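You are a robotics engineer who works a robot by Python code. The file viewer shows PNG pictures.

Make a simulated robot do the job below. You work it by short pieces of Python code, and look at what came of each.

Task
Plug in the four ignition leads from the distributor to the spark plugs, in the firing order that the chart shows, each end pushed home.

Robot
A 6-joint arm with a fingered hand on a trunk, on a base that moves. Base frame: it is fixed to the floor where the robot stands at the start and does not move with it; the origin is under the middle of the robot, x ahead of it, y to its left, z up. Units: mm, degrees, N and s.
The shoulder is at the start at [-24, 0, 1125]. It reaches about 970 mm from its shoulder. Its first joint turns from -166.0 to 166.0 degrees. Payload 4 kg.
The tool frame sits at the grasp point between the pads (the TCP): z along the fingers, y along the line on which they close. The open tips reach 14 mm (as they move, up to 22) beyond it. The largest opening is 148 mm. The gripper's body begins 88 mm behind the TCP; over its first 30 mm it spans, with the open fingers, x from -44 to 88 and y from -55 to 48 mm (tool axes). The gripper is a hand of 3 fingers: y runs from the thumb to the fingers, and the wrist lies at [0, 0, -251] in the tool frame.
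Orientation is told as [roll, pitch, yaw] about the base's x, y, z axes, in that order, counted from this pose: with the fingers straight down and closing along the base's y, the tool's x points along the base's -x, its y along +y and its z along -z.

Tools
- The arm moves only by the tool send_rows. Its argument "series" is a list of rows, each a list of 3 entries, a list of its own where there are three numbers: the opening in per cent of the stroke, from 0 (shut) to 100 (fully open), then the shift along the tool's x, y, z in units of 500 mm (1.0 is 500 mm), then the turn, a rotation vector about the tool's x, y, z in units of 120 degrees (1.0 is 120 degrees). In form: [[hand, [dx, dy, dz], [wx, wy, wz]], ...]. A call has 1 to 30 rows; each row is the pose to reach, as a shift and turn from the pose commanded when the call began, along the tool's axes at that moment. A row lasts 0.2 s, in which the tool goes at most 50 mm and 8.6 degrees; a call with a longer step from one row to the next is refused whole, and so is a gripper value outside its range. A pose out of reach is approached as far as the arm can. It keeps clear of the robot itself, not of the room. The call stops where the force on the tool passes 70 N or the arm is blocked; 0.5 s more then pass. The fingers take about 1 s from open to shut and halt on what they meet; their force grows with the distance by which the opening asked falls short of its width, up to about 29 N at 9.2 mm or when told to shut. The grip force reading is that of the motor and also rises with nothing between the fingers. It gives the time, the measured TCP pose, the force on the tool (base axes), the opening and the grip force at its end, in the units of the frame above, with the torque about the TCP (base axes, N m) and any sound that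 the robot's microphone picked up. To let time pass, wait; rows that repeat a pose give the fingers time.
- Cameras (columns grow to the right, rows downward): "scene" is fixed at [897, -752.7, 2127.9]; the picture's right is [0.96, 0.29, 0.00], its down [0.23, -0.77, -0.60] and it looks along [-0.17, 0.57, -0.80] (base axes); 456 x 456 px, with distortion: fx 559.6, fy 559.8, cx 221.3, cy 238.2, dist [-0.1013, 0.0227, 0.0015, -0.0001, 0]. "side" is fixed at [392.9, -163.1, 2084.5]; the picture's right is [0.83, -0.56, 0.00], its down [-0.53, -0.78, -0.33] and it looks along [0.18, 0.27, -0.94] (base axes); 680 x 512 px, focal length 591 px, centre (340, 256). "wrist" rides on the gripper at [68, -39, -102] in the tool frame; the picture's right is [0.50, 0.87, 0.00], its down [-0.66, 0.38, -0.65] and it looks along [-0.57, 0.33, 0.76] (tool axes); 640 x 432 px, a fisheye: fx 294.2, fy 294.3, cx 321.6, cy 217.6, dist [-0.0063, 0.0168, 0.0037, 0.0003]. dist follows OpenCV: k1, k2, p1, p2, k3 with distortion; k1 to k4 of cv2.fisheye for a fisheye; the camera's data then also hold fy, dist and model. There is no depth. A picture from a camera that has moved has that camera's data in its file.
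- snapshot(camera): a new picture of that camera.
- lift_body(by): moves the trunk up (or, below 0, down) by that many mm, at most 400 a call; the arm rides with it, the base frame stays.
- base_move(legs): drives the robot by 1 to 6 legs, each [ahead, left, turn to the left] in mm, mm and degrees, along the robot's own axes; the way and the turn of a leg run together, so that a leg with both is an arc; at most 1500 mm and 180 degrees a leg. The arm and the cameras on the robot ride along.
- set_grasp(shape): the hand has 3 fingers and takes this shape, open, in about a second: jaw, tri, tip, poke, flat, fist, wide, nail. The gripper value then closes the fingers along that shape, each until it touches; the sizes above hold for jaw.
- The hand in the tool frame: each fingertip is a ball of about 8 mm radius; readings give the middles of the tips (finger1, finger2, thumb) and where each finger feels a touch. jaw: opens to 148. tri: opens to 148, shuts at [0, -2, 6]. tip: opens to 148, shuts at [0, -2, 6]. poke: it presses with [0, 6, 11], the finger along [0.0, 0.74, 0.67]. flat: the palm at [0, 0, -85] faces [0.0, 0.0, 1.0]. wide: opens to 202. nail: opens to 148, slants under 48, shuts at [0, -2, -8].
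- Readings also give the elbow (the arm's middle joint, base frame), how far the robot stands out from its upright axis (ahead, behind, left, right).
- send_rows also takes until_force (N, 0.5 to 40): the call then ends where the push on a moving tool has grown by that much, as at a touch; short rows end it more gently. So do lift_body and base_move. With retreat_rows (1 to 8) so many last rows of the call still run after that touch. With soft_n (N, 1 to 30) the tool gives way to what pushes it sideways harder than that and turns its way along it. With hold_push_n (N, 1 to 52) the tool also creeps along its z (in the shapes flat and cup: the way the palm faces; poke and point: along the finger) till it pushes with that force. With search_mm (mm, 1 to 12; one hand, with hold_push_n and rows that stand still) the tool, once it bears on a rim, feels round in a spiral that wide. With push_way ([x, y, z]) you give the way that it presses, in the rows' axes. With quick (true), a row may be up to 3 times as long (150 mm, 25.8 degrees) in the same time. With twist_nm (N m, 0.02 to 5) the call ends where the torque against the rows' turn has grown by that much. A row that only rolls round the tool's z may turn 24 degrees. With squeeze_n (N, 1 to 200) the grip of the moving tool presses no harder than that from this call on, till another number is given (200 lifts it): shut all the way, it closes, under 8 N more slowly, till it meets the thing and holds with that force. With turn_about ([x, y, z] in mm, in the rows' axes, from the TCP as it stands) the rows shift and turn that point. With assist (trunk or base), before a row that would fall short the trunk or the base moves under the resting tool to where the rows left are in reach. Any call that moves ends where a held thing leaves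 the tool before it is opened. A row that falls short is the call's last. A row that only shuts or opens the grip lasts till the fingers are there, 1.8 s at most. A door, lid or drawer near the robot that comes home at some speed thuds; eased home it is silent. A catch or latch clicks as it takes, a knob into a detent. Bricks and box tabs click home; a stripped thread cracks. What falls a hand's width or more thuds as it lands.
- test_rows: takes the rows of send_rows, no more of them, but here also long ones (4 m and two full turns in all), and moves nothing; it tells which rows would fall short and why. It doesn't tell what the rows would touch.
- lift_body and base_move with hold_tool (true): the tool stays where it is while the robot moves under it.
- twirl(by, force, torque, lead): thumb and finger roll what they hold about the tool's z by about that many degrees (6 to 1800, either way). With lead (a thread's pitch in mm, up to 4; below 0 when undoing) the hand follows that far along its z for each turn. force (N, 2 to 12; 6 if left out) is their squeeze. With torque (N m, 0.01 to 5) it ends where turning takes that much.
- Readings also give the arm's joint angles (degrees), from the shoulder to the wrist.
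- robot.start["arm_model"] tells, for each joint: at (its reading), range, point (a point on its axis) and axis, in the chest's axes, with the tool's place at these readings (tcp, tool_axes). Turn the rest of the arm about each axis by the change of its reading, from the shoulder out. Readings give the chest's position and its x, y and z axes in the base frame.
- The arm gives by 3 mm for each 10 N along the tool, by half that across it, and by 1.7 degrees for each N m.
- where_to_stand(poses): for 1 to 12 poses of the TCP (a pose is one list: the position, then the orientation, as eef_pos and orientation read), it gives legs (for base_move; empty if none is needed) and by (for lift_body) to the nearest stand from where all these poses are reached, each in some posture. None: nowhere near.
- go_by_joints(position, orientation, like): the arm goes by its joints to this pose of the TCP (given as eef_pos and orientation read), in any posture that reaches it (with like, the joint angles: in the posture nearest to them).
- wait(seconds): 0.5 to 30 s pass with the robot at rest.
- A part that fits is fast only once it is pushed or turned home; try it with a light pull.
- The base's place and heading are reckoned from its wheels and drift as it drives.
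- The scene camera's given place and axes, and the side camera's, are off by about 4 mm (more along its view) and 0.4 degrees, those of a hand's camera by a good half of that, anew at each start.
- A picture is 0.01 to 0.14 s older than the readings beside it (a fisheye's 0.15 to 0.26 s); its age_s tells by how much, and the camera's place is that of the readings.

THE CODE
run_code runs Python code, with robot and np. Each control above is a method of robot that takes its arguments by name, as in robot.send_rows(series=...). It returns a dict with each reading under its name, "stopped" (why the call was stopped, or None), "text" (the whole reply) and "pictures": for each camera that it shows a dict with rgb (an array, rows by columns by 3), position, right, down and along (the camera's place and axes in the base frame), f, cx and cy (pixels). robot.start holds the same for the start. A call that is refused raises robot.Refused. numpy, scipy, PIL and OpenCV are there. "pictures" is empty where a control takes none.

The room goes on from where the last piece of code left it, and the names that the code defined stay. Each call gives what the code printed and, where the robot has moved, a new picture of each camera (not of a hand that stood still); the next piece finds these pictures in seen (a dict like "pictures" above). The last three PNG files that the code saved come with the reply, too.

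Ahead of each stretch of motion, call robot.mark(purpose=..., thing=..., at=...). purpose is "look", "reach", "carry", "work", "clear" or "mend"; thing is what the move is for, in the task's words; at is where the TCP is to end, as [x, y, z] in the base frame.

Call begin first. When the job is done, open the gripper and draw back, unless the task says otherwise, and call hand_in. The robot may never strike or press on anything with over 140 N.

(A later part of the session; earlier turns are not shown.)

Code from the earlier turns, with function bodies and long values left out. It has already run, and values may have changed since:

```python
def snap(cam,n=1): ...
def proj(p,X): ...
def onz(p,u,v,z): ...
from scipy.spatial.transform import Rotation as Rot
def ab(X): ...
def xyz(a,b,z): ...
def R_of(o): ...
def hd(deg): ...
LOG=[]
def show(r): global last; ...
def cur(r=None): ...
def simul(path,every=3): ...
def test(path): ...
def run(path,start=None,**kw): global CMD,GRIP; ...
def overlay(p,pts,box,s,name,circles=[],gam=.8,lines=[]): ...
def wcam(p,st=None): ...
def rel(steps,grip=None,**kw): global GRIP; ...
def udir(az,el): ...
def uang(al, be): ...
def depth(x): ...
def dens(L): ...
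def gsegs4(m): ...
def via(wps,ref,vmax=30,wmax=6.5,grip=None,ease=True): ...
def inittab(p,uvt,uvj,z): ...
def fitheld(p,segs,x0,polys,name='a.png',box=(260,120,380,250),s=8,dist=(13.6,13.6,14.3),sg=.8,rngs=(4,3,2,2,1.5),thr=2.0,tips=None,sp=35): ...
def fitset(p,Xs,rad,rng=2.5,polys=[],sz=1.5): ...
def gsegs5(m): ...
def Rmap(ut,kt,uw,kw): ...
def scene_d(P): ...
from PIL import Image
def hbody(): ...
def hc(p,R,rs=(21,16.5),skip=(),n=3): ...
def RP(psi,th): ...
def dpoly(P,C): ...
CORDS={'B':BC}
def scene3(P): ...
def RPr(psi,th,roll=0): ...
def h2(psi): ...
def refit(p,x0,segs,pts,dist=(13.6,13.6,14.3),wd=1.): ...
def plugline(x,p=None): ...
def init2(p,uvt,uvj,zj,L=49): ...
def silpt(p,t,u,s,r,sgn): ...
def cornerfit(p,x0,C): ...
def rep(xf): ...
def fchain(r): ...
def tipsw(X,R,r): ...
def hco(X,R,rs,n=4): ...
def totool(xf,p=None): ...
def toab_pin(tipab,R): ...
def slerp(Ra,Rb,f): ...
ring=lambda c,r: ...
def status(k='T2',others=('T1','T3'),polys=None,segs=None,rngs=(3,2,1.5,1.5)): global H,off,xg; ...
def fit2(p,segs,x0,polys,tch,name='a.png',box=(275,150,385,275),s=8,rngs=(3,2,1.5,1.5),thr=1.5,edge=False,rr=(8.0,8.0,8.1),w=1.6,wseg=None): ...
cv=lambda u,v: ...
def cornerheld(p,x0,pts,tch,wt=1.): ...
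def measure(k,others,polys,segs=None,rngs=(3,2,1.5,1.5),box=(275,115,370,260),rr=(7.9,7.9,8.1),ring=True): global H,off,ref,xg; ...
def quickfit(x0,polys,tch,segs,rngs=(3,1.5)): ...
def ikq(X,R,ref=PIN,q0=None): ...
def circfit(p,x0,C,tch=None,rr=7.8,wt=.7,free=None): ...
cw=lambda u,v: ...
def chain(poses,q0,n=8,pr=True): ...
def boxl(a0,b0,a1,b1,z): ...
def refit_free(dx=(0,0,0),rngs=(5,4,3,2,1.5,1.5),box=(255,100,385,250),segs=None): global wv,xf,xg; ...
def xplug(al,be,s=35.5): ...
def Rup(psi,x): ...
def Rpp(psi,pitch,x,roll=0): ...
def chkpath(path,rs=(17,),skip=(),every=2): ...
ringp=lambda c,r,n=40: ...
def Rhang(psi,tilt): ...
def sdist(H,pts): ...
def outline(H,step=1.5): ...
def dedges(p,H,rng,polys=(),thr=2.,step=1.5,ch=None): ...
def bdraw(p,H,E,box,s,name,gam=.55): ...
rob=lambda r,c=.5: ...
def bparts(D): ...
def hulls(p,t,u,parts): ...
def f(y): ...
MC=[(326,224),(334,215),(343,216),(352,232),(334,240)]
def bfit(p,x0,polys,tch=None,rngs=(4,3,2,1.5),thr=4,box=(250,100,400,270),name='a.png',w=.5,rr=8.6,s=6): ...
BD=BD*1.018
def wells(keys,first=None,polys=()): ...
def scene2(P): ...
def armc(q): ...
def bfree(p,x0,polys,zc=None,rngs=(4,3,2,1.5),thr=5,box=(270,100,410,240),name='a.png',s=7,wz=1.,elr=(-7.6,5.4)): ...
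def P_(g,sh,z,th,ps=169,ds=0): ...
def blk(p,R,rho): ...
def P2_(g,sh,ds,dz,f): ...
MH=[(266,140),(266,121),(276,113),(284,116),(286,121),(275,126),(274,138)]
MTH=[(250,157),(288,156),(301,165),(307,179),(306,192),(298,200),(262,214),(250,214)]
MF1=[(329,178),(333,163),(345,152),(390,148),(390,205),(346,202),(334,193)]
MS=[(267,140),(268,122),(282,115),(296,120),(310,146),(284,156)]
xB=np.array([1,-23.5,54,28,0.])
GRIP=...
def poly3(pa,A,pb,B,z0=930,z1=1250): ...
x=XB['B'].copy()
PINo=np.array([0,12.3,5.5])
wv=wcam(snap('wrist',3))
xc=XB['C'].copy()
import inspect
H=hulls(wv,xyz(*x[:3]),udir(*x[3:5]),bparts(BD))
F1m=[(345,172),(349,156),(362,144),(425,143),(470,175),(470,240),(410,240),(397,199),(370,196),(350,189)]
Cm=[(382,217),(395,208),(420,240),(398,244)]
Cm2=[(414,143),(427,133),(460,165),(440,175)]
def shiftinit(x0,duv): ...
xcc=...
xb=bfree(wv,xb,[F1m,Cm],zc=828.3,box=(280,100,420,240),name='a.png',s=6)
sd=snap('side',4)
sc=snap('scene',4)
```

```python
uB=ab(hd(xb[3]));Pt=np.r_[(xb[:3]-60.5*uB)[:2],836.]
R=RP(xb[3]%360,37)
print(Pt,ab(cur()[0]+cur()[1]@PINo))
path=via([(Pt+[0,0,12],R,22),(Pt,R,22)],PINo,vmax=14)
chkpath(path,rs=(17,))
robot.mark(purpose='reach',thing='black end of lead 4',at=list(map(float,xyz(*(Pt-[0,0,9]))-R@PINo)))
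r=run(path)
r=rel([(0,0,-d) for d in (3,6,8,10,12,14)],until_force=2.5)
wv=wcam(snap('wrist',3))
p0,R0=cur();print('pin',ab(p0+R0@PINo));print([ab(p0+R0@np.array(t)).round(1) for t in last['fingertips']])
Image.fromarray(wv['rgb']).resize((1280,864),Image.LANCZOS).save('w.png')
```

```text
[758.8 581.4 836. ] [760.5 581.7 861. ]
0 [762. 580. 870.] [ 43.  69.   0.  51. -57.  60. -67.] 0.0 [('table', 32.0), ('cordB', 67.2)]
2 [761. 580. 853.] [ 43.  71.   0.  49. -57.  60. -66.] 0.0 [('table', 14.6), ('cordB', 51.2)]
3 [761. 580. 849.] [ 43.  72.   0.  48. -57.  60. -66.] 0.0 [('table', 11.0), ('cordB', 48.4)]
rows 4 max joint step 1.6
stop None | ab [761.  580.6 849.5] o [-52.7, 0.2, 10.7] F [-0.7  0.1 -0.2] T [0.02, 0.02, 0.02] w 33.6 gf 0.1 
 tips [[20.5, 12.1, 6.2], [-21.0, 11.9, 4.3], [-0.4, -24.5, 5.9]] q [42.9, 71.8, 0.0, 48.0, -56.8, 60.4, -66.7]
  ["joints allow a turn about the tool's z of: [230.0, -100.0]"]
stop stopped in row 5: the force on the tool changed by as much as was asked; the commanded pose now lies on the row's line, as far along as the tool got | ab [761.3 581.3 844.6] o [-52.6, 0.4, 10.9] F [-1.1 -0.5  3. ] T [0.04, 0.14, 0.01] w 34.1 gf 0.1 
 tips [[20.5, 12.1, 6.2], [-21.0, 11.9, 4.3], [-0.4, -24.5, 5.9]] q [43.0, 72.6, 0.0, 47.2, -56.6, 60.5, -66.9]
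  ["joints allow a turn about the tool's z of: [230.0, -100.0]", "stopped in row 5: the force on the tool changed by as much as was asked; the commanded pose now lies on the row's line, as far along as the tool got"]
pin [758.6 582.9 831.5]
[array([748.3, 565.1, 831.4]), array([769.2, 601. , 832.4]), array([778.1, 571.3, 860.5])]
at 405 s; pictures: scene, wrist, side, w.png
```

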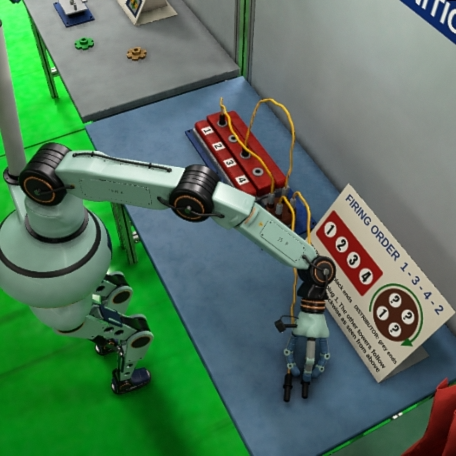

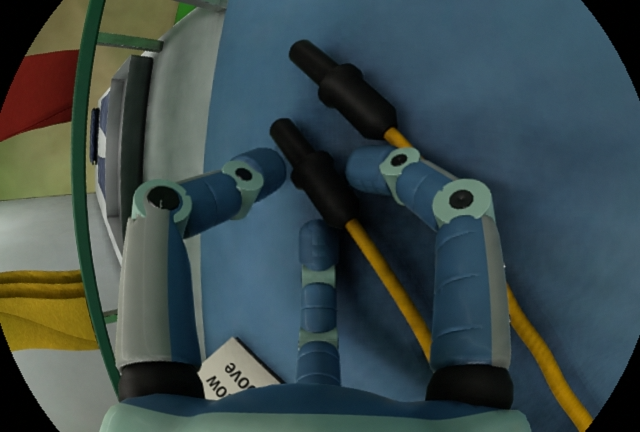

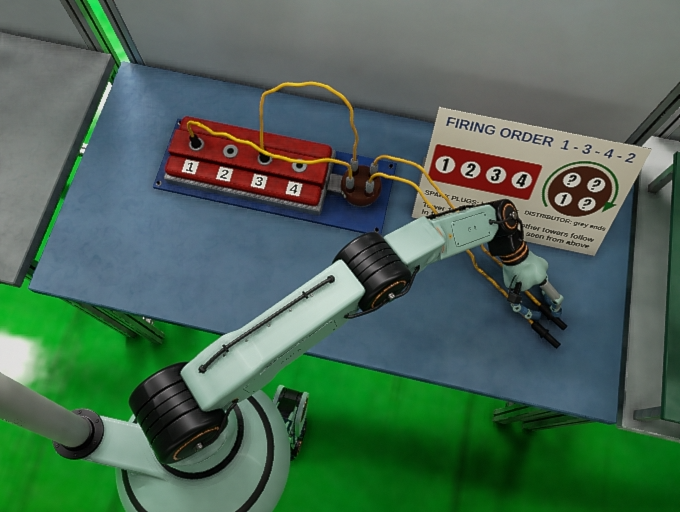

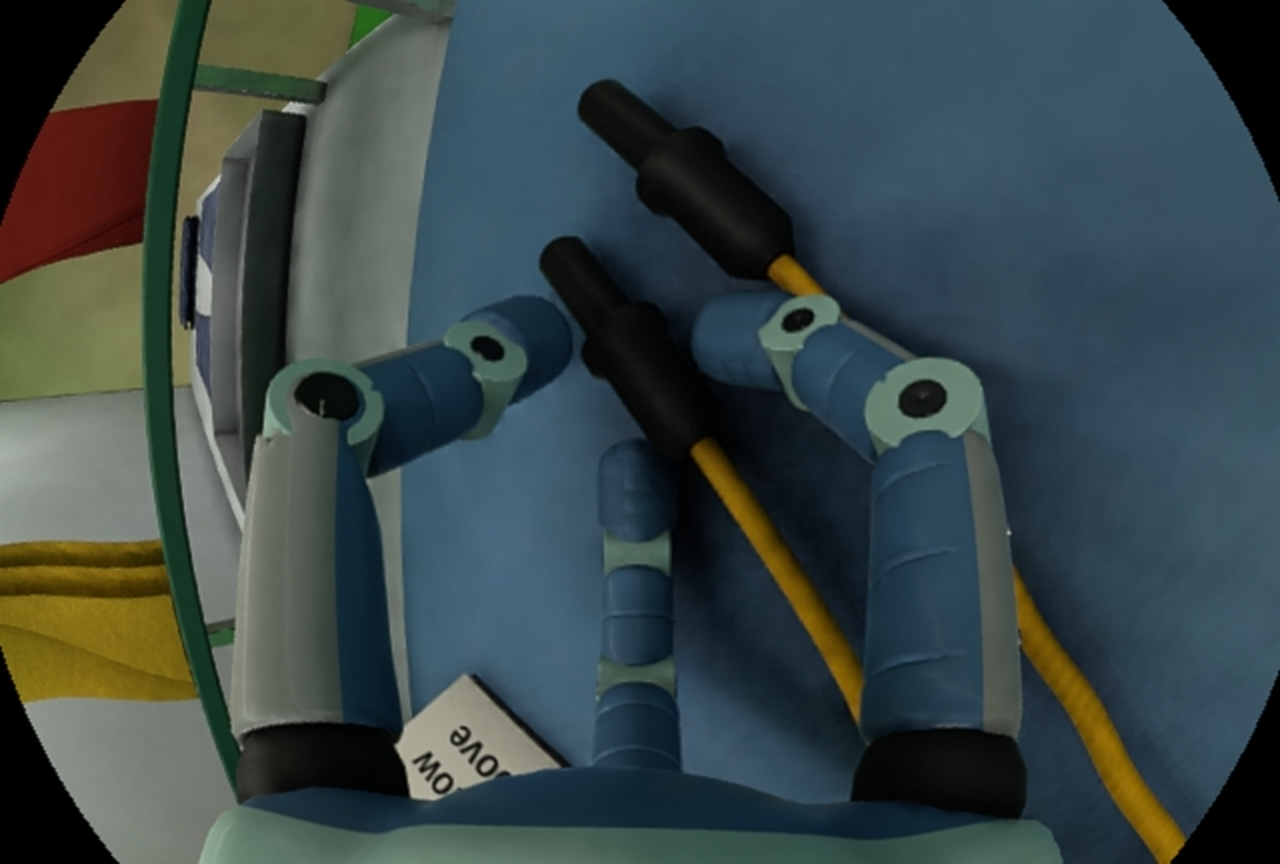

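```python
F1m=[(343,172),(347,156),(360,144),(425,143),(470,175),(470,240),(410,240),(395,199),(368,196),(348,189)]
F2m=[(230,150),(270,145),(283,152),(289,170),(284,186),(250,205)]
THm=[(296,240),(300,224),(312,217),(328,217),(338,228),(341,250),(296,260)]
Cm=[(342,224),(356,214),(380,250),(358,256)]
Cm2=[(381,135),(394,124),(420,150),(400,160)]
xb2=bfree(wv,xb,[F1m,F2m,THm,Cm],zc=None,box=(250,100,400,250),name='a.png',s=6,rngs=(6,4,3,2,1.5))
xc2=bfree(wv,xcc,[F1m,Cm2],zc=None,box=(280,25,430,175),name='b.png',s=6,rngs=(6,4,3,2,1.5))
xt=totool(xb2);print(xt);depth(xt)
print(last['text'])
```

```text
tip [809.5 549.3 831.3 -32.7  -0.5] collar [779.2 568.7 831.6] s58 [760.7 580.6 831.8] res 0.1 160
tip [798.6 505.7 834.6 -34.    4.2] collar [768.9 525.7 831.9] s58 [750.7 538.  830.3] res 0.11 250
[  1.3 -24.6  54.   36.9   0.4]
f1 s 60.1 above axis -0.6 side 19.7
f2 s 61.8 above axis 0.7 side -21.8
th s 38.5 above axis 28.8 side -1.4
time_s: 404.8
eef_pos: [944.6, -158.7, 844.6]
orientation: [-52.6, 0.4, 10.9]
ft_force: [-1.1, 0.5, 3.0]
wrist_torque: [0.04, 0.14, 0.01]
gripper_width: 34.1
gripper_force: 0.1
shape: jaw
fingertips: [[20.5, 12.1, 6.2], [-21.0, 11.9, 4.3], [-0.4, -24.5, 5.9]]
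joint angles: [43.0, 72.6, 0.0, 47.2, -56.6, 60.5, -66.9]
elbow: [603.0, 43.0, 1166.7]
joints allow a turn about the tool's z of: [230.0, -100.0]
trunk travel left (down, up): [-275.0, 42.0]
robot x, y, heading: [244.8, 49.7, 44.1]
stands out: [519.0, 278.0, 368.0, 664.0]
chest position: [208.4, 11.0, 1129.4]
chest axes: [[0.7119, 0.6897, -0.1321], [-0.6958, 0.7182, -0.0002], [0.0948, 0.0921, 0.9912]]
stopped in row 5: the force on the tool changed by as much as was asked; the commanded pose now lies on the row's line, as far along as the tool got
at 405 s; pictures: a.png, b.png
```

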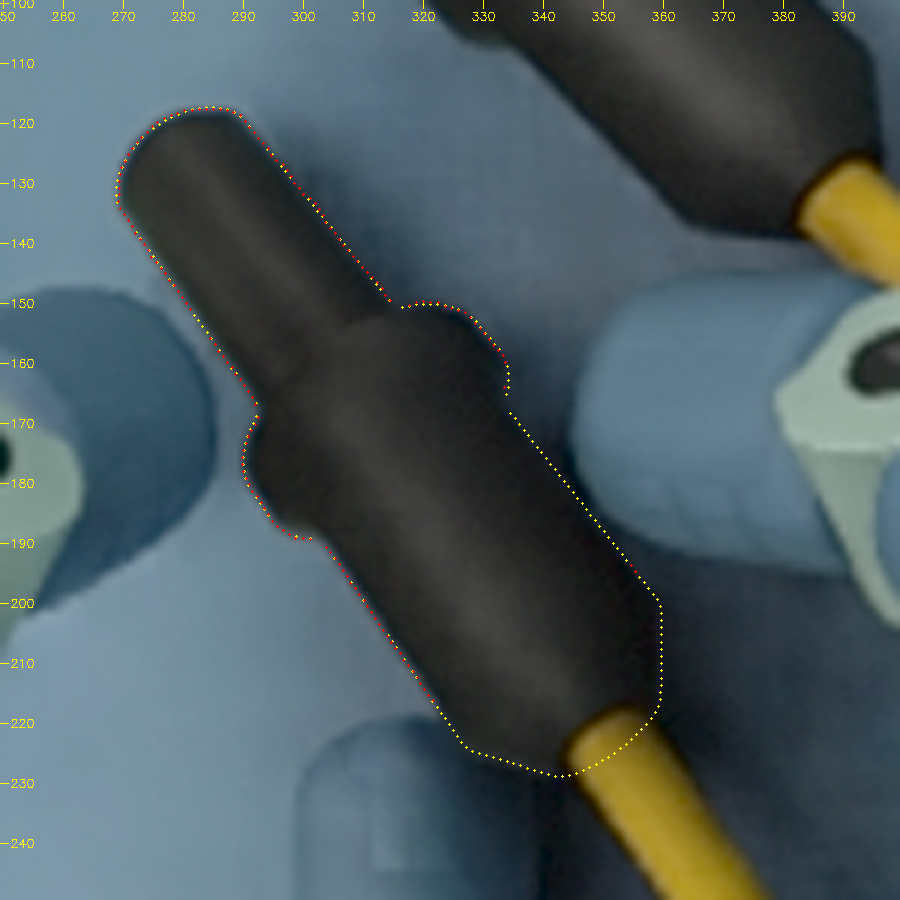

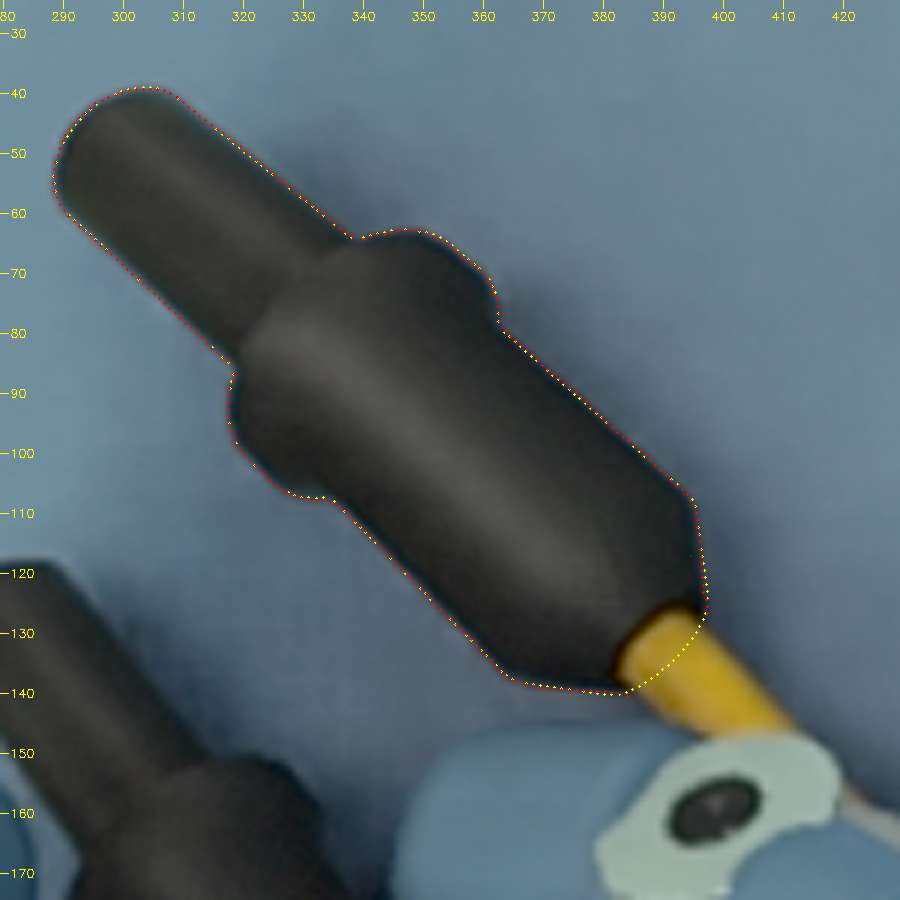

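```python
uB=ab(hd(xb2[3]));nB=np.array([-uB[1],uB[0],0]);print(uB,nB)
p0,R0=cur()
robot.mark(purpose='reach',thing='black end of lead 4',at=list(map(float,p0+xyz(*(2.5*nB-[0,0,4])))))
r=rel([1.3*nB,2.5*nB-[0,0,1],2.5*nB-[0,0,2.5],2.5*nB-[0,0,4],2.5*nB-[0,0,5]],grip=19.7,until_force=3)
wv=wcam(snap('wrist',3))
p0,R0=cur();print('pin',ab(p0+R0@PINo));print([ab(p0+R0@np.array(t)).round(1) for t in last['fingertips']])
F1m=[(338,172),(342,156),(355,144),(425,143),(470,175),(470,240),(410,240),(395,199),(363,196),(343,189)]
F2m=[(230,150),(274,145),(287,152),(293,170),(288,186),(250,205)]
THm=[(296,240),(300,220),(312,212),(328,212),(338,224),(341,250),(296,260)]
xb3=bfree(wv,xb2,[F1m,F2m,THm,Cm],zc=None,box=(250,100,400,250),name='a.png',s=6,rngs=(6,4,3,2,1.5))
xt=totool(xb3);print(xt);depth(xt)
```

```text
[ 0.8 -0.5  0. ] [0.5 0.8 0. ]
stop None | ab [761.4 585.9 845.5] o [-52.7, 0.3, 10.8] F [ 1.4 -0.9  2. ] T [0.04, 0.07, 0.05] w 28.5 gf 0.0 
 tips [[19.2, 10.5, 5.3], [-19.8, 11.0, 5.3], [0.1, -22.6, 5.8]] q [42.6, 73.5, 0.0, 45.2, -56.2, 61.3, -67.6]
  ["joints allow a turn about the tool's z of: [240.0, -100.0]"]
pin [773.3 579.5 846. ]
[array([763. , 564.7, 852.9]), array([781.3, 596.5, 839.7]), array([747.2, 599.1, 858.5])]
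tip [857.9 544.4 839.1 -78.2  -7.6] collar [850.6 579.3 843.8] s58 [846.1 600.6 846.8] res 0.15 15
[-12.5  97.9  36.4 -98.2  41.2]
f1 s 40.9 above axis -43.3 side 77.9
f2 s 66.2 above axis -43.2 side 48.2
th s 78.2 above axis -47.5 side 85.2
at 406 s; pictures: scene, wrist, side, a.png
```

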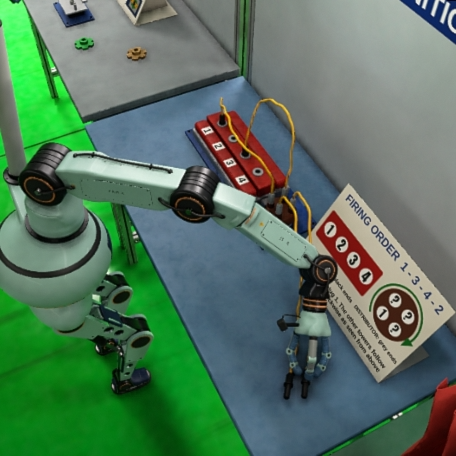

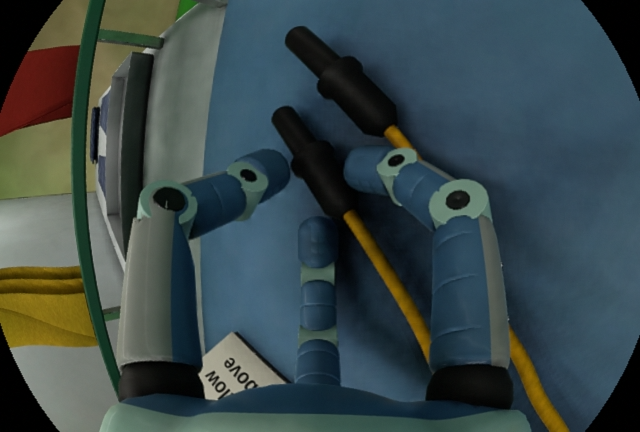

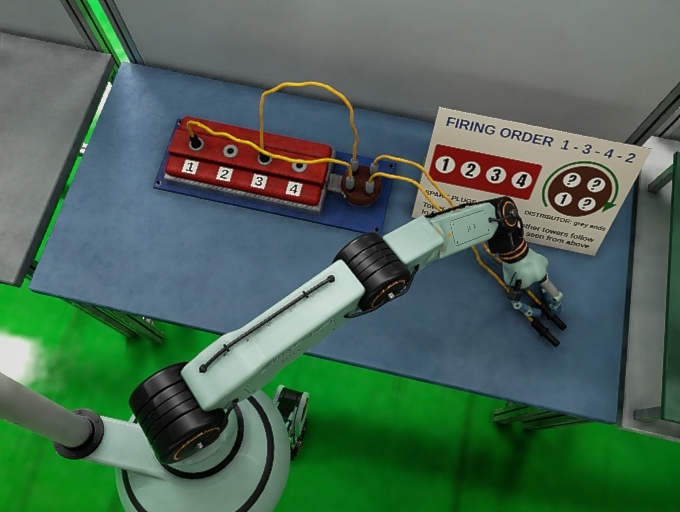

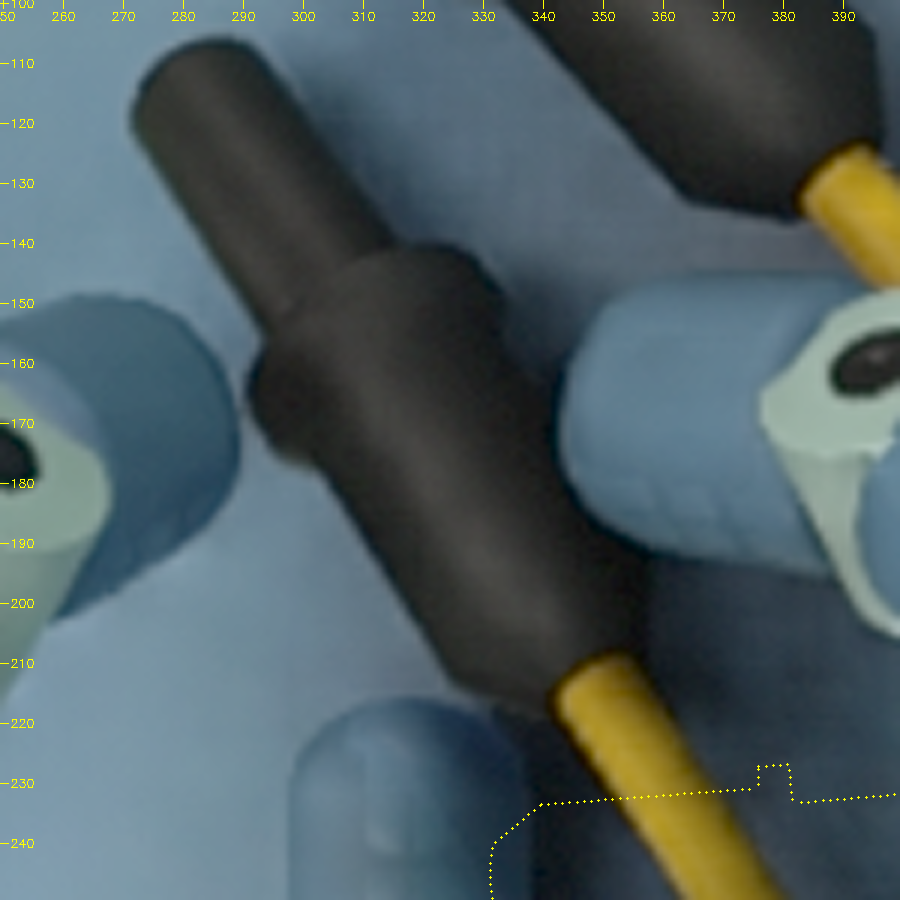

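```python
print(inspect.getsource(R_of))
import types
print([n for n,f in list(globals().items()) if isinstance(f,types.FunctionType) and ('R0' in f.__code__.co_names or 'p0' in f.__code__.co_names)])
R0=np.diag([-1.,1.,-1.])
pc_,Rc_=cur();print(np.abs(Rc_-RP(xb[3]%360,37)).max())
wv=wcam(wv)
print('pin',ab(pc_+Rc_@PINo));print([ab(pc_+Rc_@np.array(t)).round(1) for t in last['fingertips']])
Cm=[(340,214),(354,204),(380,245),(358,250)]
xb3=bfree(wv,xb2,[F1m,F2m,THm,Cm],zc=None,box=(250,90,400,240),name='a.png',s=6,rngs=(8,6,4,3,2,1.5))
xt=totool(xb3);print(xt);depth(xt)
Cm2=[(381,132),(394,121),(420,150),(400,160)]
xc3=bfree(wv,xc2,[F1m,Cm2],zc=None,box=(275,15,425,165),name='b.png',s=6,rngs=(8,6,4,3,2,1.5))
```

```text
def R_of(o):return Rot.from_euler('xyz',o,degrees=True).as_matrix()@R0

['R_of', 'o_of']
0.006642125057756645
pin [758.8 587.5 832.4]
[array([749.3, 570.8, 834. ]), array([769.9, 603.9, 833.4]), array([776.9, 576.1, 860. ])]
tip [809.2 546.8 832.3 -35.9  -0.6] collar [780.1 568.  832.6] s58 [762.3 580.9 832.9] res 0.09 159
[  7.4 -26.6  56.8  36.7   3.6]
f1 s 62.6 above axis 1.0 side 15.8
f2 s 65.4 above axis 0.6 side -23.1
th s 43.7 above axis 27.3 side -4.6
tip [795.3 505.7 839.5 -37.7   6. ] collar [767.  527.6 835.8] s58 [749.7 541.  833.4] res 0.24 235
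at 406 s; pictures: a.png, b.png
```

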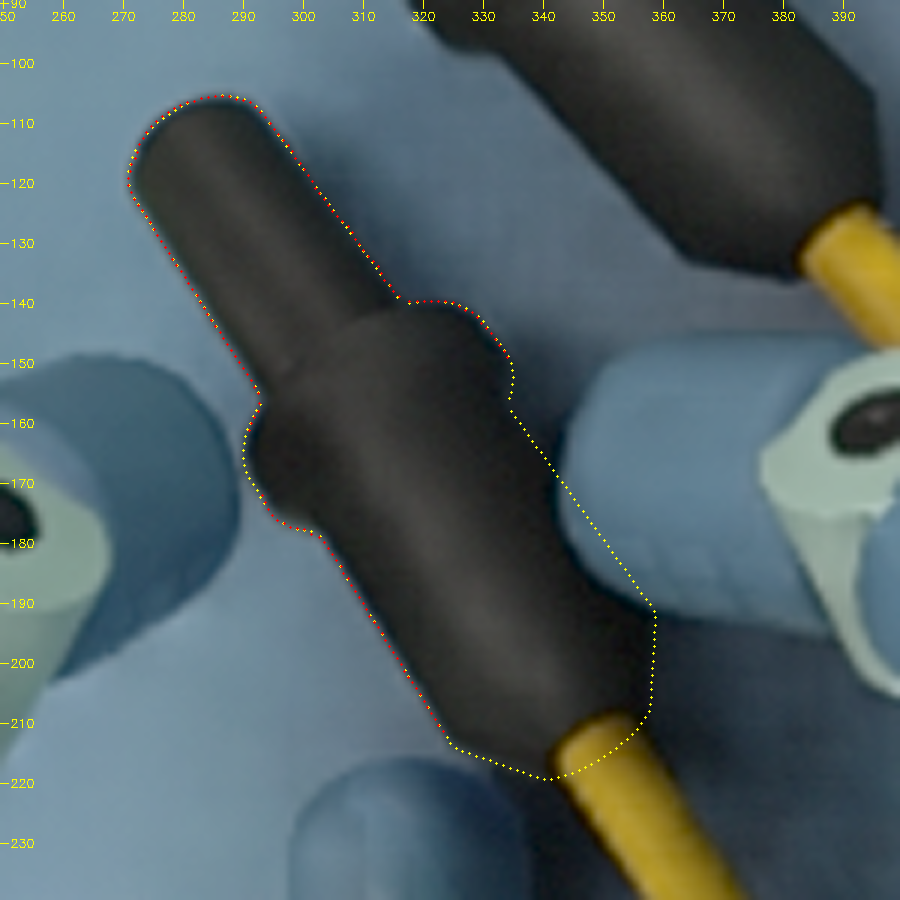

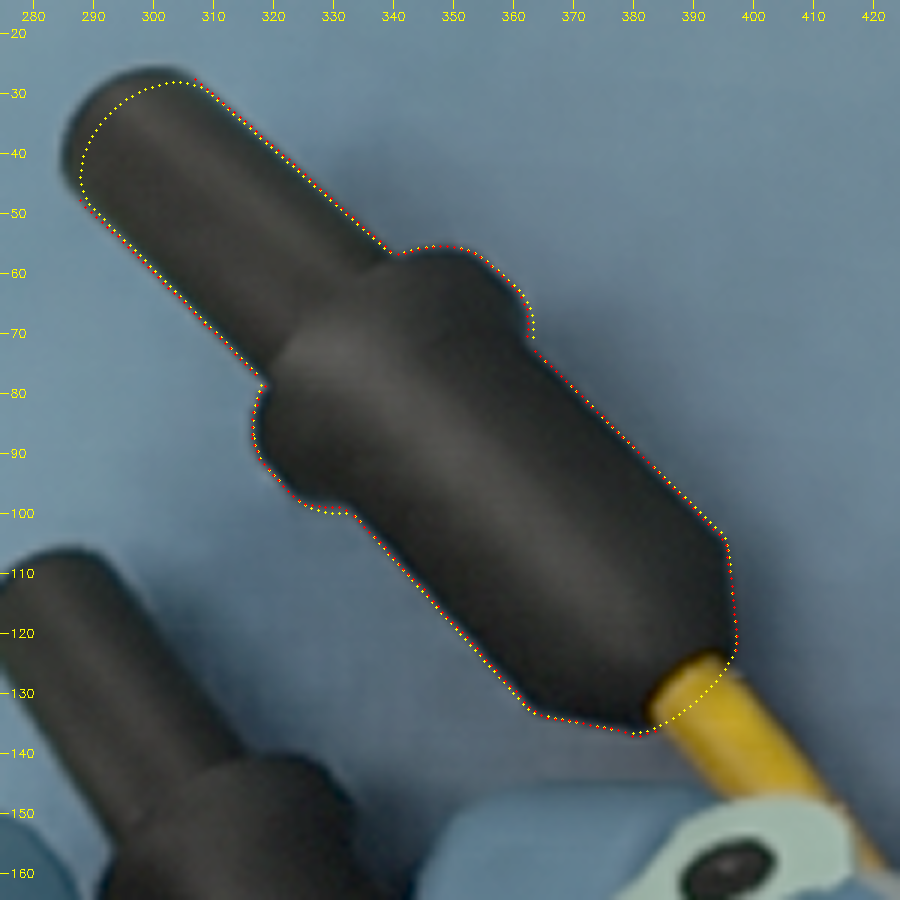

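```python
ref=np.array([0,10.75,5.3]);Rg=RP(319.5,38)
print(ab(pc_+Rc_@ref))
path=via([((761.2,584.3,833.3),Rg)],ref,vmax=6,wmax=4,ease=False)
path+= [(GRIP,xyz(761.2,584.3,z)-Rg@ref,Rg) for z in (831.3,829.5,828,826.8)]
chkpath(path,rs=(15,),every=1)
robot.mark(purpose='reach',thing='black end of lead 4',at=list(map(float,path[-1][1])))
r=run(path,until_force=5)
wv=wcam(snap('wrist',3))
pc_,Rc_=cur();print([ab(pc_+Rc_@np.array(t)).round(1) for t in last['fingertips']])
Cm=[(343,222),(357,208),(385,245),(360,255)]
xb4=bfree(wv,xb3,[F1m,F2m,THm,Cm],zc=None,box=(250,90,400,240),name='a.png',s=6,rngs=(8,6,4,3,2,1.5))
xt=totool(xb4);print(xt);depth(xt)
```

```text
[759.4 587.1 833.7]
0 [762. 585. 845.] [ 43.  76.   0.  40. -54.  65. -69.] 0.0 [('table', 8.0), ('cordB', 46.7)]
1 [763. 584. 845.] [ 43.  78.   0.  34. -52.  69. -71.] 0.0 [('table', 7.9), ('cordB', 49.0)]
2 [763. 583. 845.] [ 43.  82.   0.  25. -50.  73. -73.] 0.0 [('table', 7.8), ('cordB', 50.7)]
3 [763. 583. 843.] [ 43.  83.   0.  25. -50.  74. -73.] 0.0 [('table', 5.8), ('cordB', 49.2)]
4 [763. 583. 841.] [ 43.  83.   0.  24. -49.  74. -73.] 0.0 [('table', 4.0), ('cordB', 47.8)]
5 [763. 583. 840.] [ 43.  84.   0.  24. -49.  74. -73.] 0.0 [('table', 2.5), ('cordB', 46.7)]
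6 [763. 583. 839.] [ 43.  84.   0.  23. -49.  74. -73.] 0.0 [('table', 1.3), ('cordB', 45.8)]
rows 7 max joint step 8.9
stop stopped in row 7: the force on the tool changed by as much as was asked; the commanded pose now lies on the row's line, as far along as the tool got | ab [761.8 582.6 842.4] o [-52.0, 0.0, 2.5] F [ 0.3 -1.1  5.9] T [0.01, 0.21, 0.04] w 28.6 gf 0.1 
 tips [[19.2, 10.5, 5.3], [-19.8, 11.0, 5.3], [0.1, -22.6, 5.8]] q [42.9, 83.0, 0.0, 24.4, -49.4, 73.6, -73.4]
  ["joints allow a turn about the tool's z of: [240.0, -100.0]", "stopped in row 7: the force on the tool changed by as much as was asked; the commanded pose now lies on the row's line, as far along as the tool got"]
[array([747.6, 569.5, 830.9]), array([772.7, 599.3, 830.5]), array([775.8, 570.5, 856.6])]
tip [808.  547.1 830.9 -36.   -0.7] collar [778.9 568.2 831.4] s58 [761.1 581.2 831.6] res 0.09 117
[ -3.1 -26.8  52.9  37.3  -4.6]
f1 s 62.1 above axis -0.8 side 17.4
f2 s 59.2 above axis -1.2 side -21.5
th s 40.1 above axis 25.2 side 0.0
at 408 s; pictures: scene, wrist, side, a.png
```

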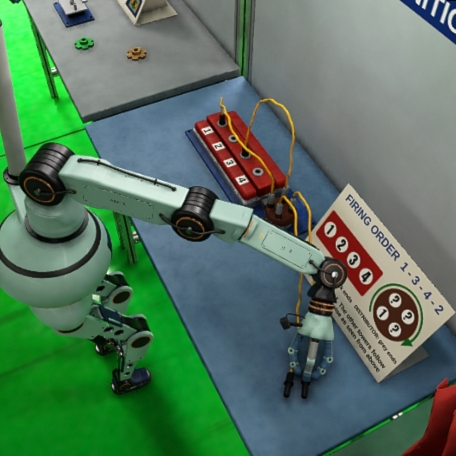

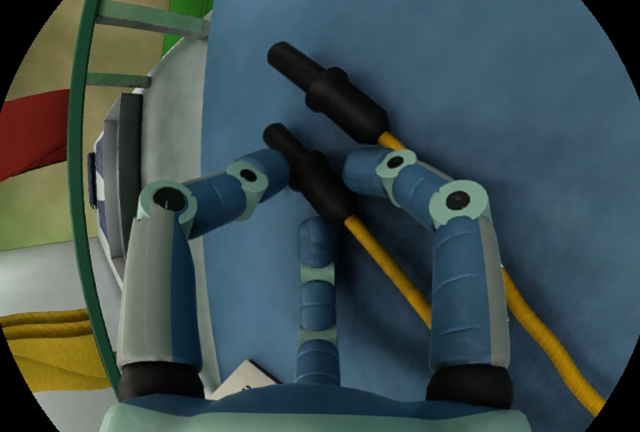

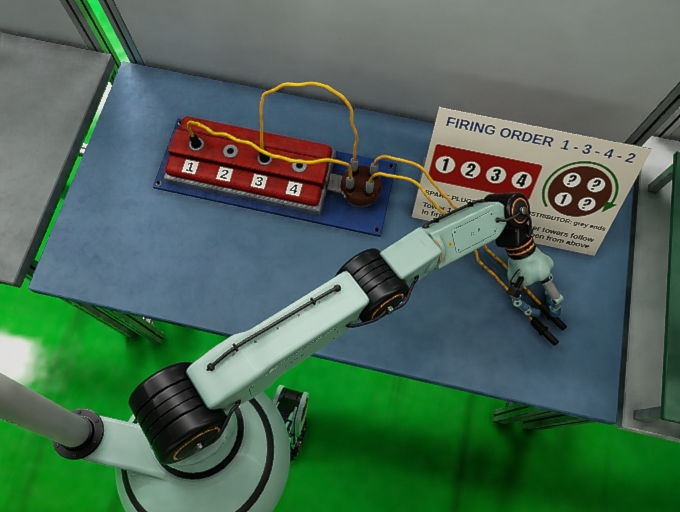

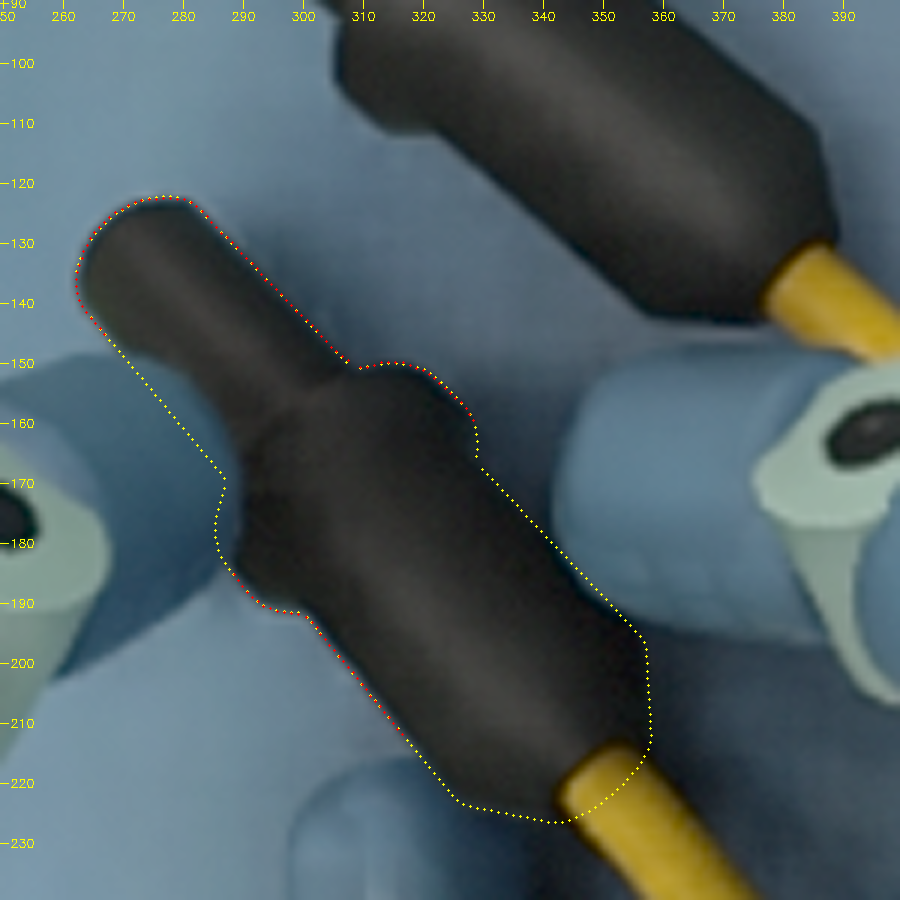

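```python
pc_,Rc_=cur()
f1=pc_+Rc_@np.array(last['fingertips'][0]);f2=pc_+Rc_@np.array(last['fingertips'][1])
ctr=(f1+f2)/2
for hdg,roll in ((321.5,3.2),(322.5,3.2),(321.5,-3.2)):
    Rg=Rot.from_rotvec(hd(hdg)*np.radians(-roll)).as_matrix()@RP(hdg,38.5)
    c=ctr+xyz(0,0,-1.8)+hd(hdg)*1.0;pg=c-Rg@ref
    print(hdg,roll,[ab(pg+Rg@np.array(t)).round(1) for t in last['fingertips']])
    simul([(19.7,pg,Rg)])
    test([(19.7,pg,Rg)])
```

```text
321.5 3.2 [array([749.1, 568.7, 830.1]), array([773.1, 599.3, 827.6]), array([778.3, 571.6, 854.6])]
0 [763. 583. 841.] [ 43.  85.   0.  20. -48.  75. -79.] 0.0
rows 1 max joint step 5.7
every row is in reach
fingertips at the last pose, as now bent (base frame): [[927.0, -159.0, 828.0], [967.0, -156.0, 826.0], [950.0, -178.0, 854.0]]
322.5 3.2 [array([749.4, 568.5, 830.1]), array([772.9, 599.5, 827.6]), array([778.6, 572. , 854.6])]
0 [763. 583. 841.] [ 43.  82.   0.  26. -49.  73. -77.] 0.0
rows 1 max joint step 4.0
every row is in reach
fingertips at the last pose, as now bent (base frame): [[927.0, -159.0, 828.0], [967.0, -156.0, 826.0], [951.0, -178.0, 854.0]]
321.5 -3.2 [array([749.1, 568.7, 828. ]), array([773.1, 599.3, 829.8]), array([776.5, 569.4, 854.6])]
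0 [763. 582. 841.] [ 43.  76.   0.  39. -53.  65. -65.] 0.0
rows 1 max joint step 14.8
every row is in reach
fingertips at the last pose, as now bent (base frame): [[927.0, -159.0, 826.0], [967.0, -156.0, 828.0], [947.0, -179.0, 854.0]]
at 408 s; pictures: scene, wrist, side
```

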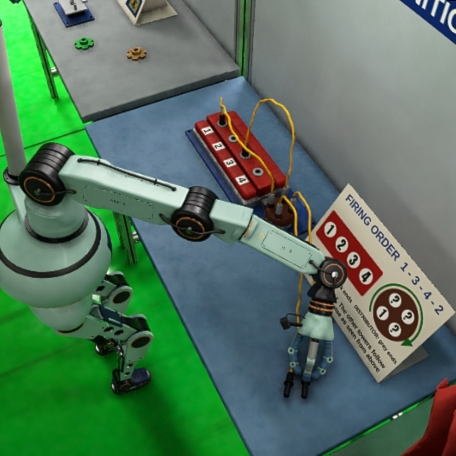

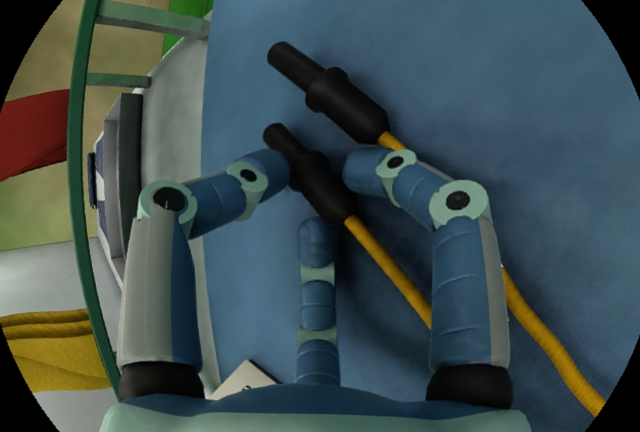

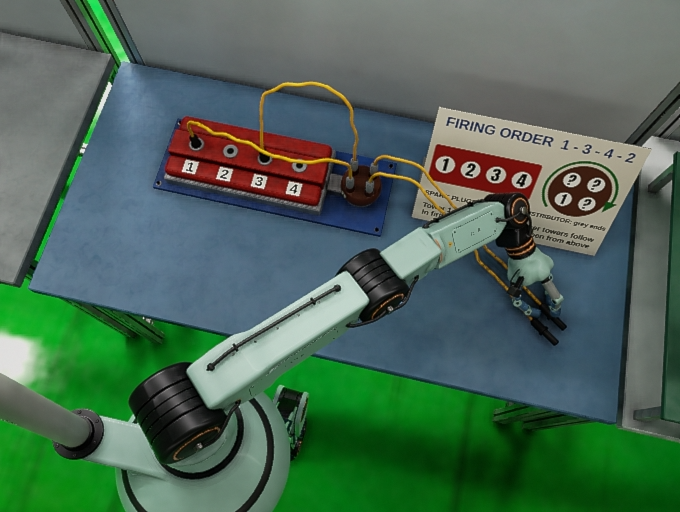

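```python
hdg=322.;Rg=Rot.from_rotvec(hd(hdg)*np.radians(-3.2)).as_matrix()@RP(hdg,38)
Rh=Rot.from_rotvec(Rot.from_matrix(Rg@Rc_.T).as_rotvec()*.6).as_matrix()@Rc_
c0=pc_+Rc_@ref
mk=lambda g,R,dz,fw:(g,c0+xyz(0,0,dz)+hd(hdg)*fw-R@ref,R)
path=[mk(19.7,Rh,-1.1,.4),mk(19.7,Rg,-1.9,.8),mk(16.5,Rg,-2.6,1.2),mk(13,Rg,-3.2,1.6),mk(5,Rg,-3.4,1.8),mk(5,Rg,-3.4,1.8)]
robot.mark(purpose='reach',thing='black end of lead 4',at=list(map(float,path[-1][1])))
r=run(path,squeeze_n=9)
wv=wcam(snap('wrist',3))
pc_,Rc_=cur();print([ab(pc_+Rc_@np.array(t)).round(1) for t in last['fingertips']])
xg=bfit(wv,[0,-26,53,36,0],[MTH,MF1,MC,MH],rngs=(6,4,3,2,1.5));depth(xg)
```

```text
stop None | ab [764.8 583.2 840. ] o [-52.3, 3.0, 5.2] F [-0.7  1.   2.5] T [0.02, 0.02, -0.02] w 21.1 gf 9.1 
 tips [[14.7, 4.7, 5.7], [-15.5, 7.2, 4.2], [-0.8, -13.9, 4.5]] q [42.8, 84.6, 0.0, 22.0, -49.7, 74.2, -78.0]
  ['touch: [[9.0, 4.8, 5.5], [-9.1, 5.9, 5.1], [-0.2, -9.8, 7.6]]', "joints allow a turn about the tool's z of: [250.0, -90.0]"]
[array([756.9, 570.3, 833.6]), array([773.2, 595.7, 830.9]), array([775.1, 576.7, 848.2])]
tool [ -1.3 -29.9  52.9  35.5  -2.8] res 0.08 126 
table tip [812.8 546.9 831.3] tilt a,b deg [ 46.8 -33. ]
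f1 s 59.3 above axis -0.8 side 13.1
f2 s 60.4 above axis -1.9 side -17.2
th s 48.7 above axis 15.1 side -1.9
at 411 s; pictures: scene, wrist, side, a.png
```

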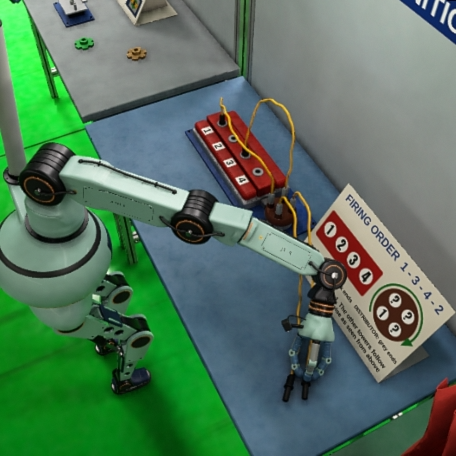

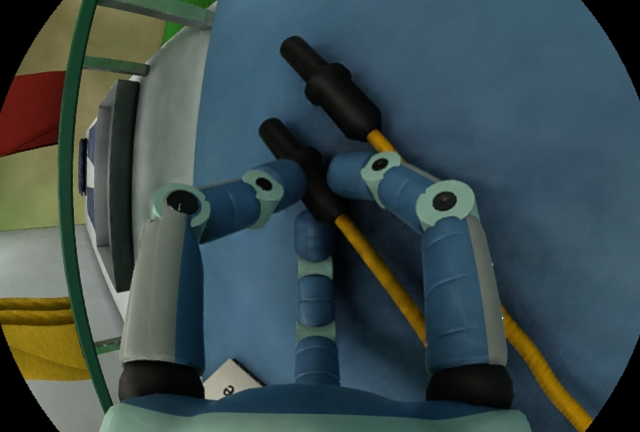

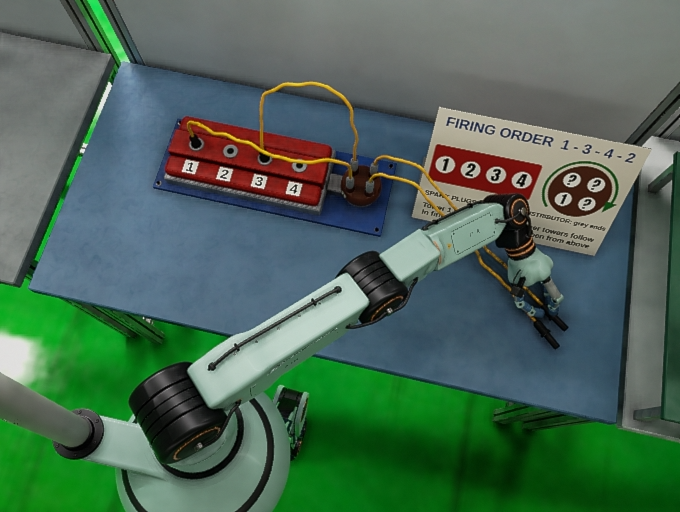

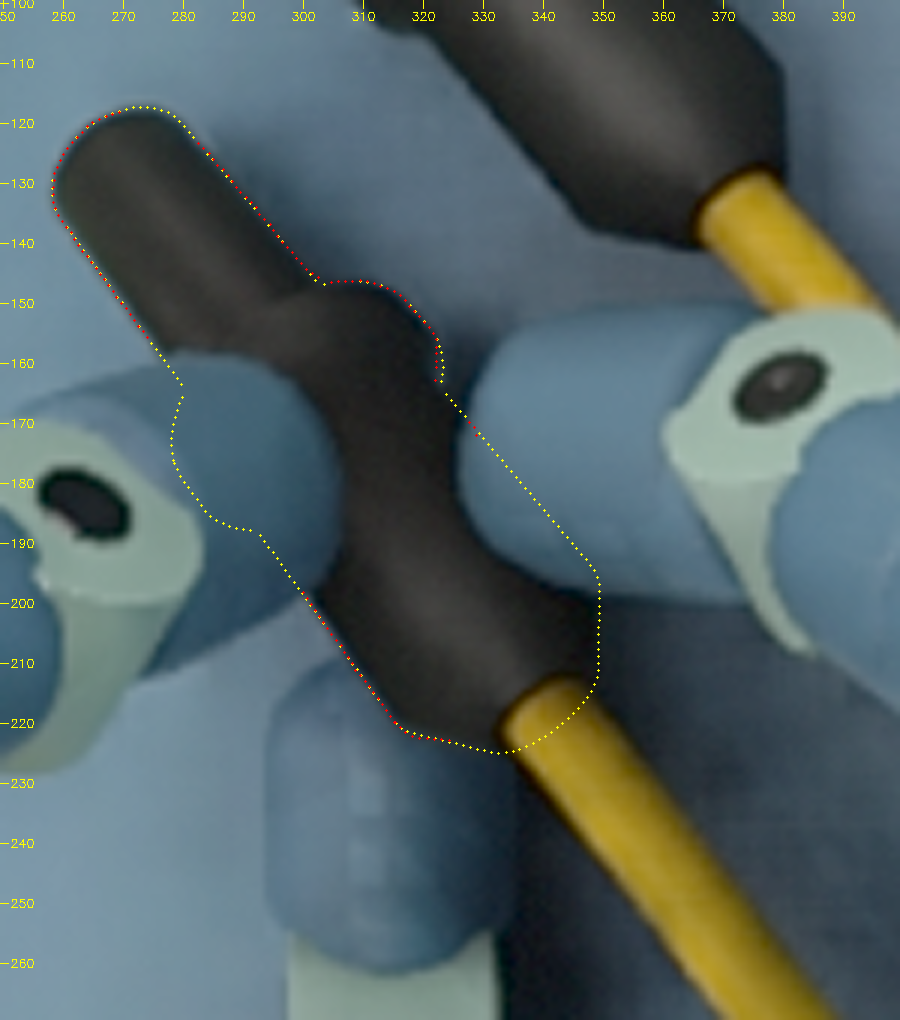

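```python
for i,l in enumerate(LOG[-48:]):
    if l.get('gripper_force',0)>5:print(i,l['time_s'],ab(l['eef_pos']).round(),l['gripper_width'],l['gripper_force'],l['fingertips'],l.get('touch'))
```

```text
9 311.2 [251. 724. 956.] 20.2 6.3 [[10.6, 6.9, 3.9], [-13.7, 7.6, 5.0], [-0.6, -15.7, 4.5]] [[5.7, 4.8, 4.6], [-8.3, 5.0, 2.8], [-1.3, -10.2, 6.7]]
10 316.7 [284. 742. 946.] 19.7 8.7 [[11.1, 6.4, 4.5], [-13.7, 7.6, 5.0], [0.6, -14.8, 3.6]] [[5.7, 4.5, 5.2], [-9.6, 4.9, 2.9], [-1.1, -8.7, 6.9]]
11 318.8 [285. 741. 932.] 19.0 8.7 [[11.1, 6.4, 4.5], [-13.7, 7.6, 5.0], [0.0, -14.0, 4.2]] [[5.5, 3.9, 4.5], [-9.3, 5.3, 3.4], [-1.2, -8.6, 5.5]]
12 320.6 [285. 741. 924.] 19.1 18.4 [[10.3, 6.7, 3.0], [-13.7, 7.6, 5.0], [0.1, -11.9, 2.9]] [[5.1, 5.4, 3.8], [-10.6, 5.9, 3.0], [-1.1, -7.6, 5.0]]
13 321.9 [287. 740. 926.] 17.8 12.1 [[10.8, 5.2, 3.8], [-14.4, 7.2, 6.2], [-0.3, -14.0, 4.6]] [[6.1, 4.0, 6.0], [-9.7, 4.7, 3.0], [-1.2, -9.4, 5.5]]
14 322.6 [287. 740. 927.] 17.8 12.0 [[10.8, 5.2, 3.8], [-14.4, 7.2, 6.2], [-0.3, -14.0, 4.6]] [[5.9, 3.8, 5.3], [-10.1, 4.6, 2.8], [-1.5, -8.7, 6.2]]
20 345.1 [349. 324. 722.] 24.0 8.2 [[14.9, 8.2, 3.3], [-13.3, 8.0, 4.6], [-0.2, -17.7, 4.3]] [[8.3, 5.7, 4.1], [-8.7, 5.2, 4.3], [-0.9, -13.3, 8.6]]
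21 350.7 [-73. 761. 970.] 23.9 9.0 [[13.5, 7.8, 4.3], [-13.3, 8.0, 4.6], [0.3, -17.3, 4.2]] [[9.8, 6.3, 4.0], [-9.2, 6.3, 3.3], [-1.2, -13.1, 7.5]]
22 353.0 [-75. 761. 949.] 24.0 9.3 [[13.6, 9.0, 4.6], [-12.9, 7.7, 4.3], [0.3, -17.3, 4.2]] [[8.5, 6.8, 4.2], [-9.0, 6.1, 3.7], [-1.4, -12.0, 7.0]]
23 355.6 [-75. 761. 926.] 24.3 16.8 [[12.5, 8.1, 5.0], [-13.9, 9.6, 4.6], [-0.1, -15.4, 2.8]] [[7.5, 7.2, 3.1], [-9.8, 6.0, 2.3], [-1.1, -11.1, 5.6]]
24 356.8 [-75. 759. 928.] 24.1 12.1 [[13.8, 6.1, 4.0], [-13.6, 7.3, 4.0], [-0.5, -17.3, 3.6]] [[8.2, 5.7, 3.9], [-9.1, 5.5, 3.8], [-1.3, -12.6, 7.0]]
30 375.1 [-184.  902.  839.] 26.5 7.9 [[15.0, 5.8, 2.5], [-14.7, 6.8, 4.2], [0.3, -15.2, 3.1]] [[9.2, 5.8, 3.3], [-9.1, 5.4, 4.4], [-1.4, -11.7, 8.4]]
33 379.6 [-188.  912.  838.] 26.7 9.1 [[14.6, 7.5, 3.5], [-15.1, 6.8, 3.7], [-0.5, -16.4, 5.0]] [[8.8, 7.2, 4.1], [-8.7, 6.8, 4.3], [-0.5, -11.0, 8.0]]
34 383.5 [ 85. 766. 970.] 26.6 9.4 [[14.6, 7.5, 3.5], [-15.1, 6.8, 3.7], [-0.1, -16.0, 3.1]] [[9.0, 7.3, 4.6], [-9.4, 7.2, 3.8], [0.1, -10.1, 7.1]]
35 385.8 [ 84. 760. 951.] 26.5 9.0 [[16.9, 7.8, 3.2], [-14.2, 7.1, 4.2], [-0.1, -14.8, 3.1]] [[10.6, 6.1, 3.9], [-8.0, 6.5, 4.1], [-0.4, -10.2, 7.0]]
36 388.2 [ 83. 761. 926.] 27.2 16.2 [[15.3, 7.4, 2.1], [-13.5, 8.4, 3.4], [-0.1, -11.2, 0.6]] [[11.9, 8.4, 3.5], [-7.5, 8.1, 3.0], [0.2, -6.4, 3.7]]
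37 389.5 [ 83. 761. 929.] 25.8 12.3 [[15.7, 7.5, 3.1], [-14.0, 6.3, 3.2], [-0.6, -13.7, 2.7]] [[9.8, 6.7, 2.9], [-9.3, 7.1, 3.9], [-0.2, -9.5, 6.5]]
38 390.2 [ 84. 762. 929.] 26.2 12.2 [[14.5, 7.0, 3.2], [-14.0, 6.3, 3.2], [-0.4, -15.6, 2.8]] [[10.7, 6.9, 4.3], [-9.1, 7.3, 4.3], [0.8, -8.5, 6.0]]
47 410.7 [765. 583. 840.] 21.1 9.1 [[14.7, 4.7, 5.7], [-15.5, 7.2, 4.2], [-0.8, -13.9, 4.5]] [[9.0, 4.8, 5.5], [-9.1, 5.9, 5.1], [-0.2, -9.8, 7.6]]
at 411 s; pictures: none, as the robot has not moved
```

```python
pc_,Rc_=cur();ug=uang(*xg[3:5]);PC=xg[:3]-60*ug
c0=ab(pc_+Rc_@PC);print(c0)
nB=np.array([-np.sin(np.radians(328)),np.cos(np.radians(328)),0]);uB=ab(hd(328))
Rg=RP(330,37)
c1=c0+14*nB+3*uB
path=via([(c0+6*nB+1.5*uB+[0,0,3],slerp(Rc_,Rg,.6) if False else Rot.from_rotvec(Rot.from_matrix(Rg@Rc_.T).as_rotvec()*.65).as_matrix()@Rc_),(c1+[0,0,.3],Rg)],PC,vmax=7,wmax=4,ease=False)
pe=path[-1][1]
path+=[(20.5,pe+xyz(*(1.2*uB)),Rg),(20.5,pe+xyz(*(2.5*uB)),Rg)]
for g,p,R in path:print(g,ab(p+R@PC).round(1),ab(p+R@np.array([0,11.3,5.4])).round(1))
chkpath(path,rs=(15,),every=1)
```

```text
[763.8 581.4 833.7]
5.0 [766.4 583.9 836.3] [764.9 586.7 830.4]
5.0 [770.  587.5 836.4] [768.4 590.4 830.5]
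5.0 [773.8 591.7 834. ] [772.2 594.6 828.1]
20.5 [774.8 591.1 834. ] [773.2 593.9 828.1]
20.5 [775.9 590.4 834. ] [774.3 593.2 828.1]
0 [767. 586. 843.] [ 43.  78.   0.  35. -53.  67. -73.] 0.0 [('table', 4.9), ('cordB', 48.3)]
1 [771. 589. 843.] [ 43.  76.   0.  40. -55.  62. -71.] 0.0 [('table', 5.3), ('cordB', 48.0)]
2 [774. 593. 840.] [ 43.  76.   0.  42. -57.  60. -70.] 0.0 [('table', 3.1), ('cordB', 46.7)]
3 [775. 593. 840.] [ 43.  76.   0.  41. -57.  60. -70.] 0.0 [('table', 3.1), ('cordB', 47.3)]
4 [776. 592. 840.] [ 43.  76.   0.  41. -57.  60. -70.] 0.0 [('table', 3.1), ('cordB', 48.1)]
rows 5 max joint step 12.9
at 411 s; pictures: none, as the robot has not moved
```

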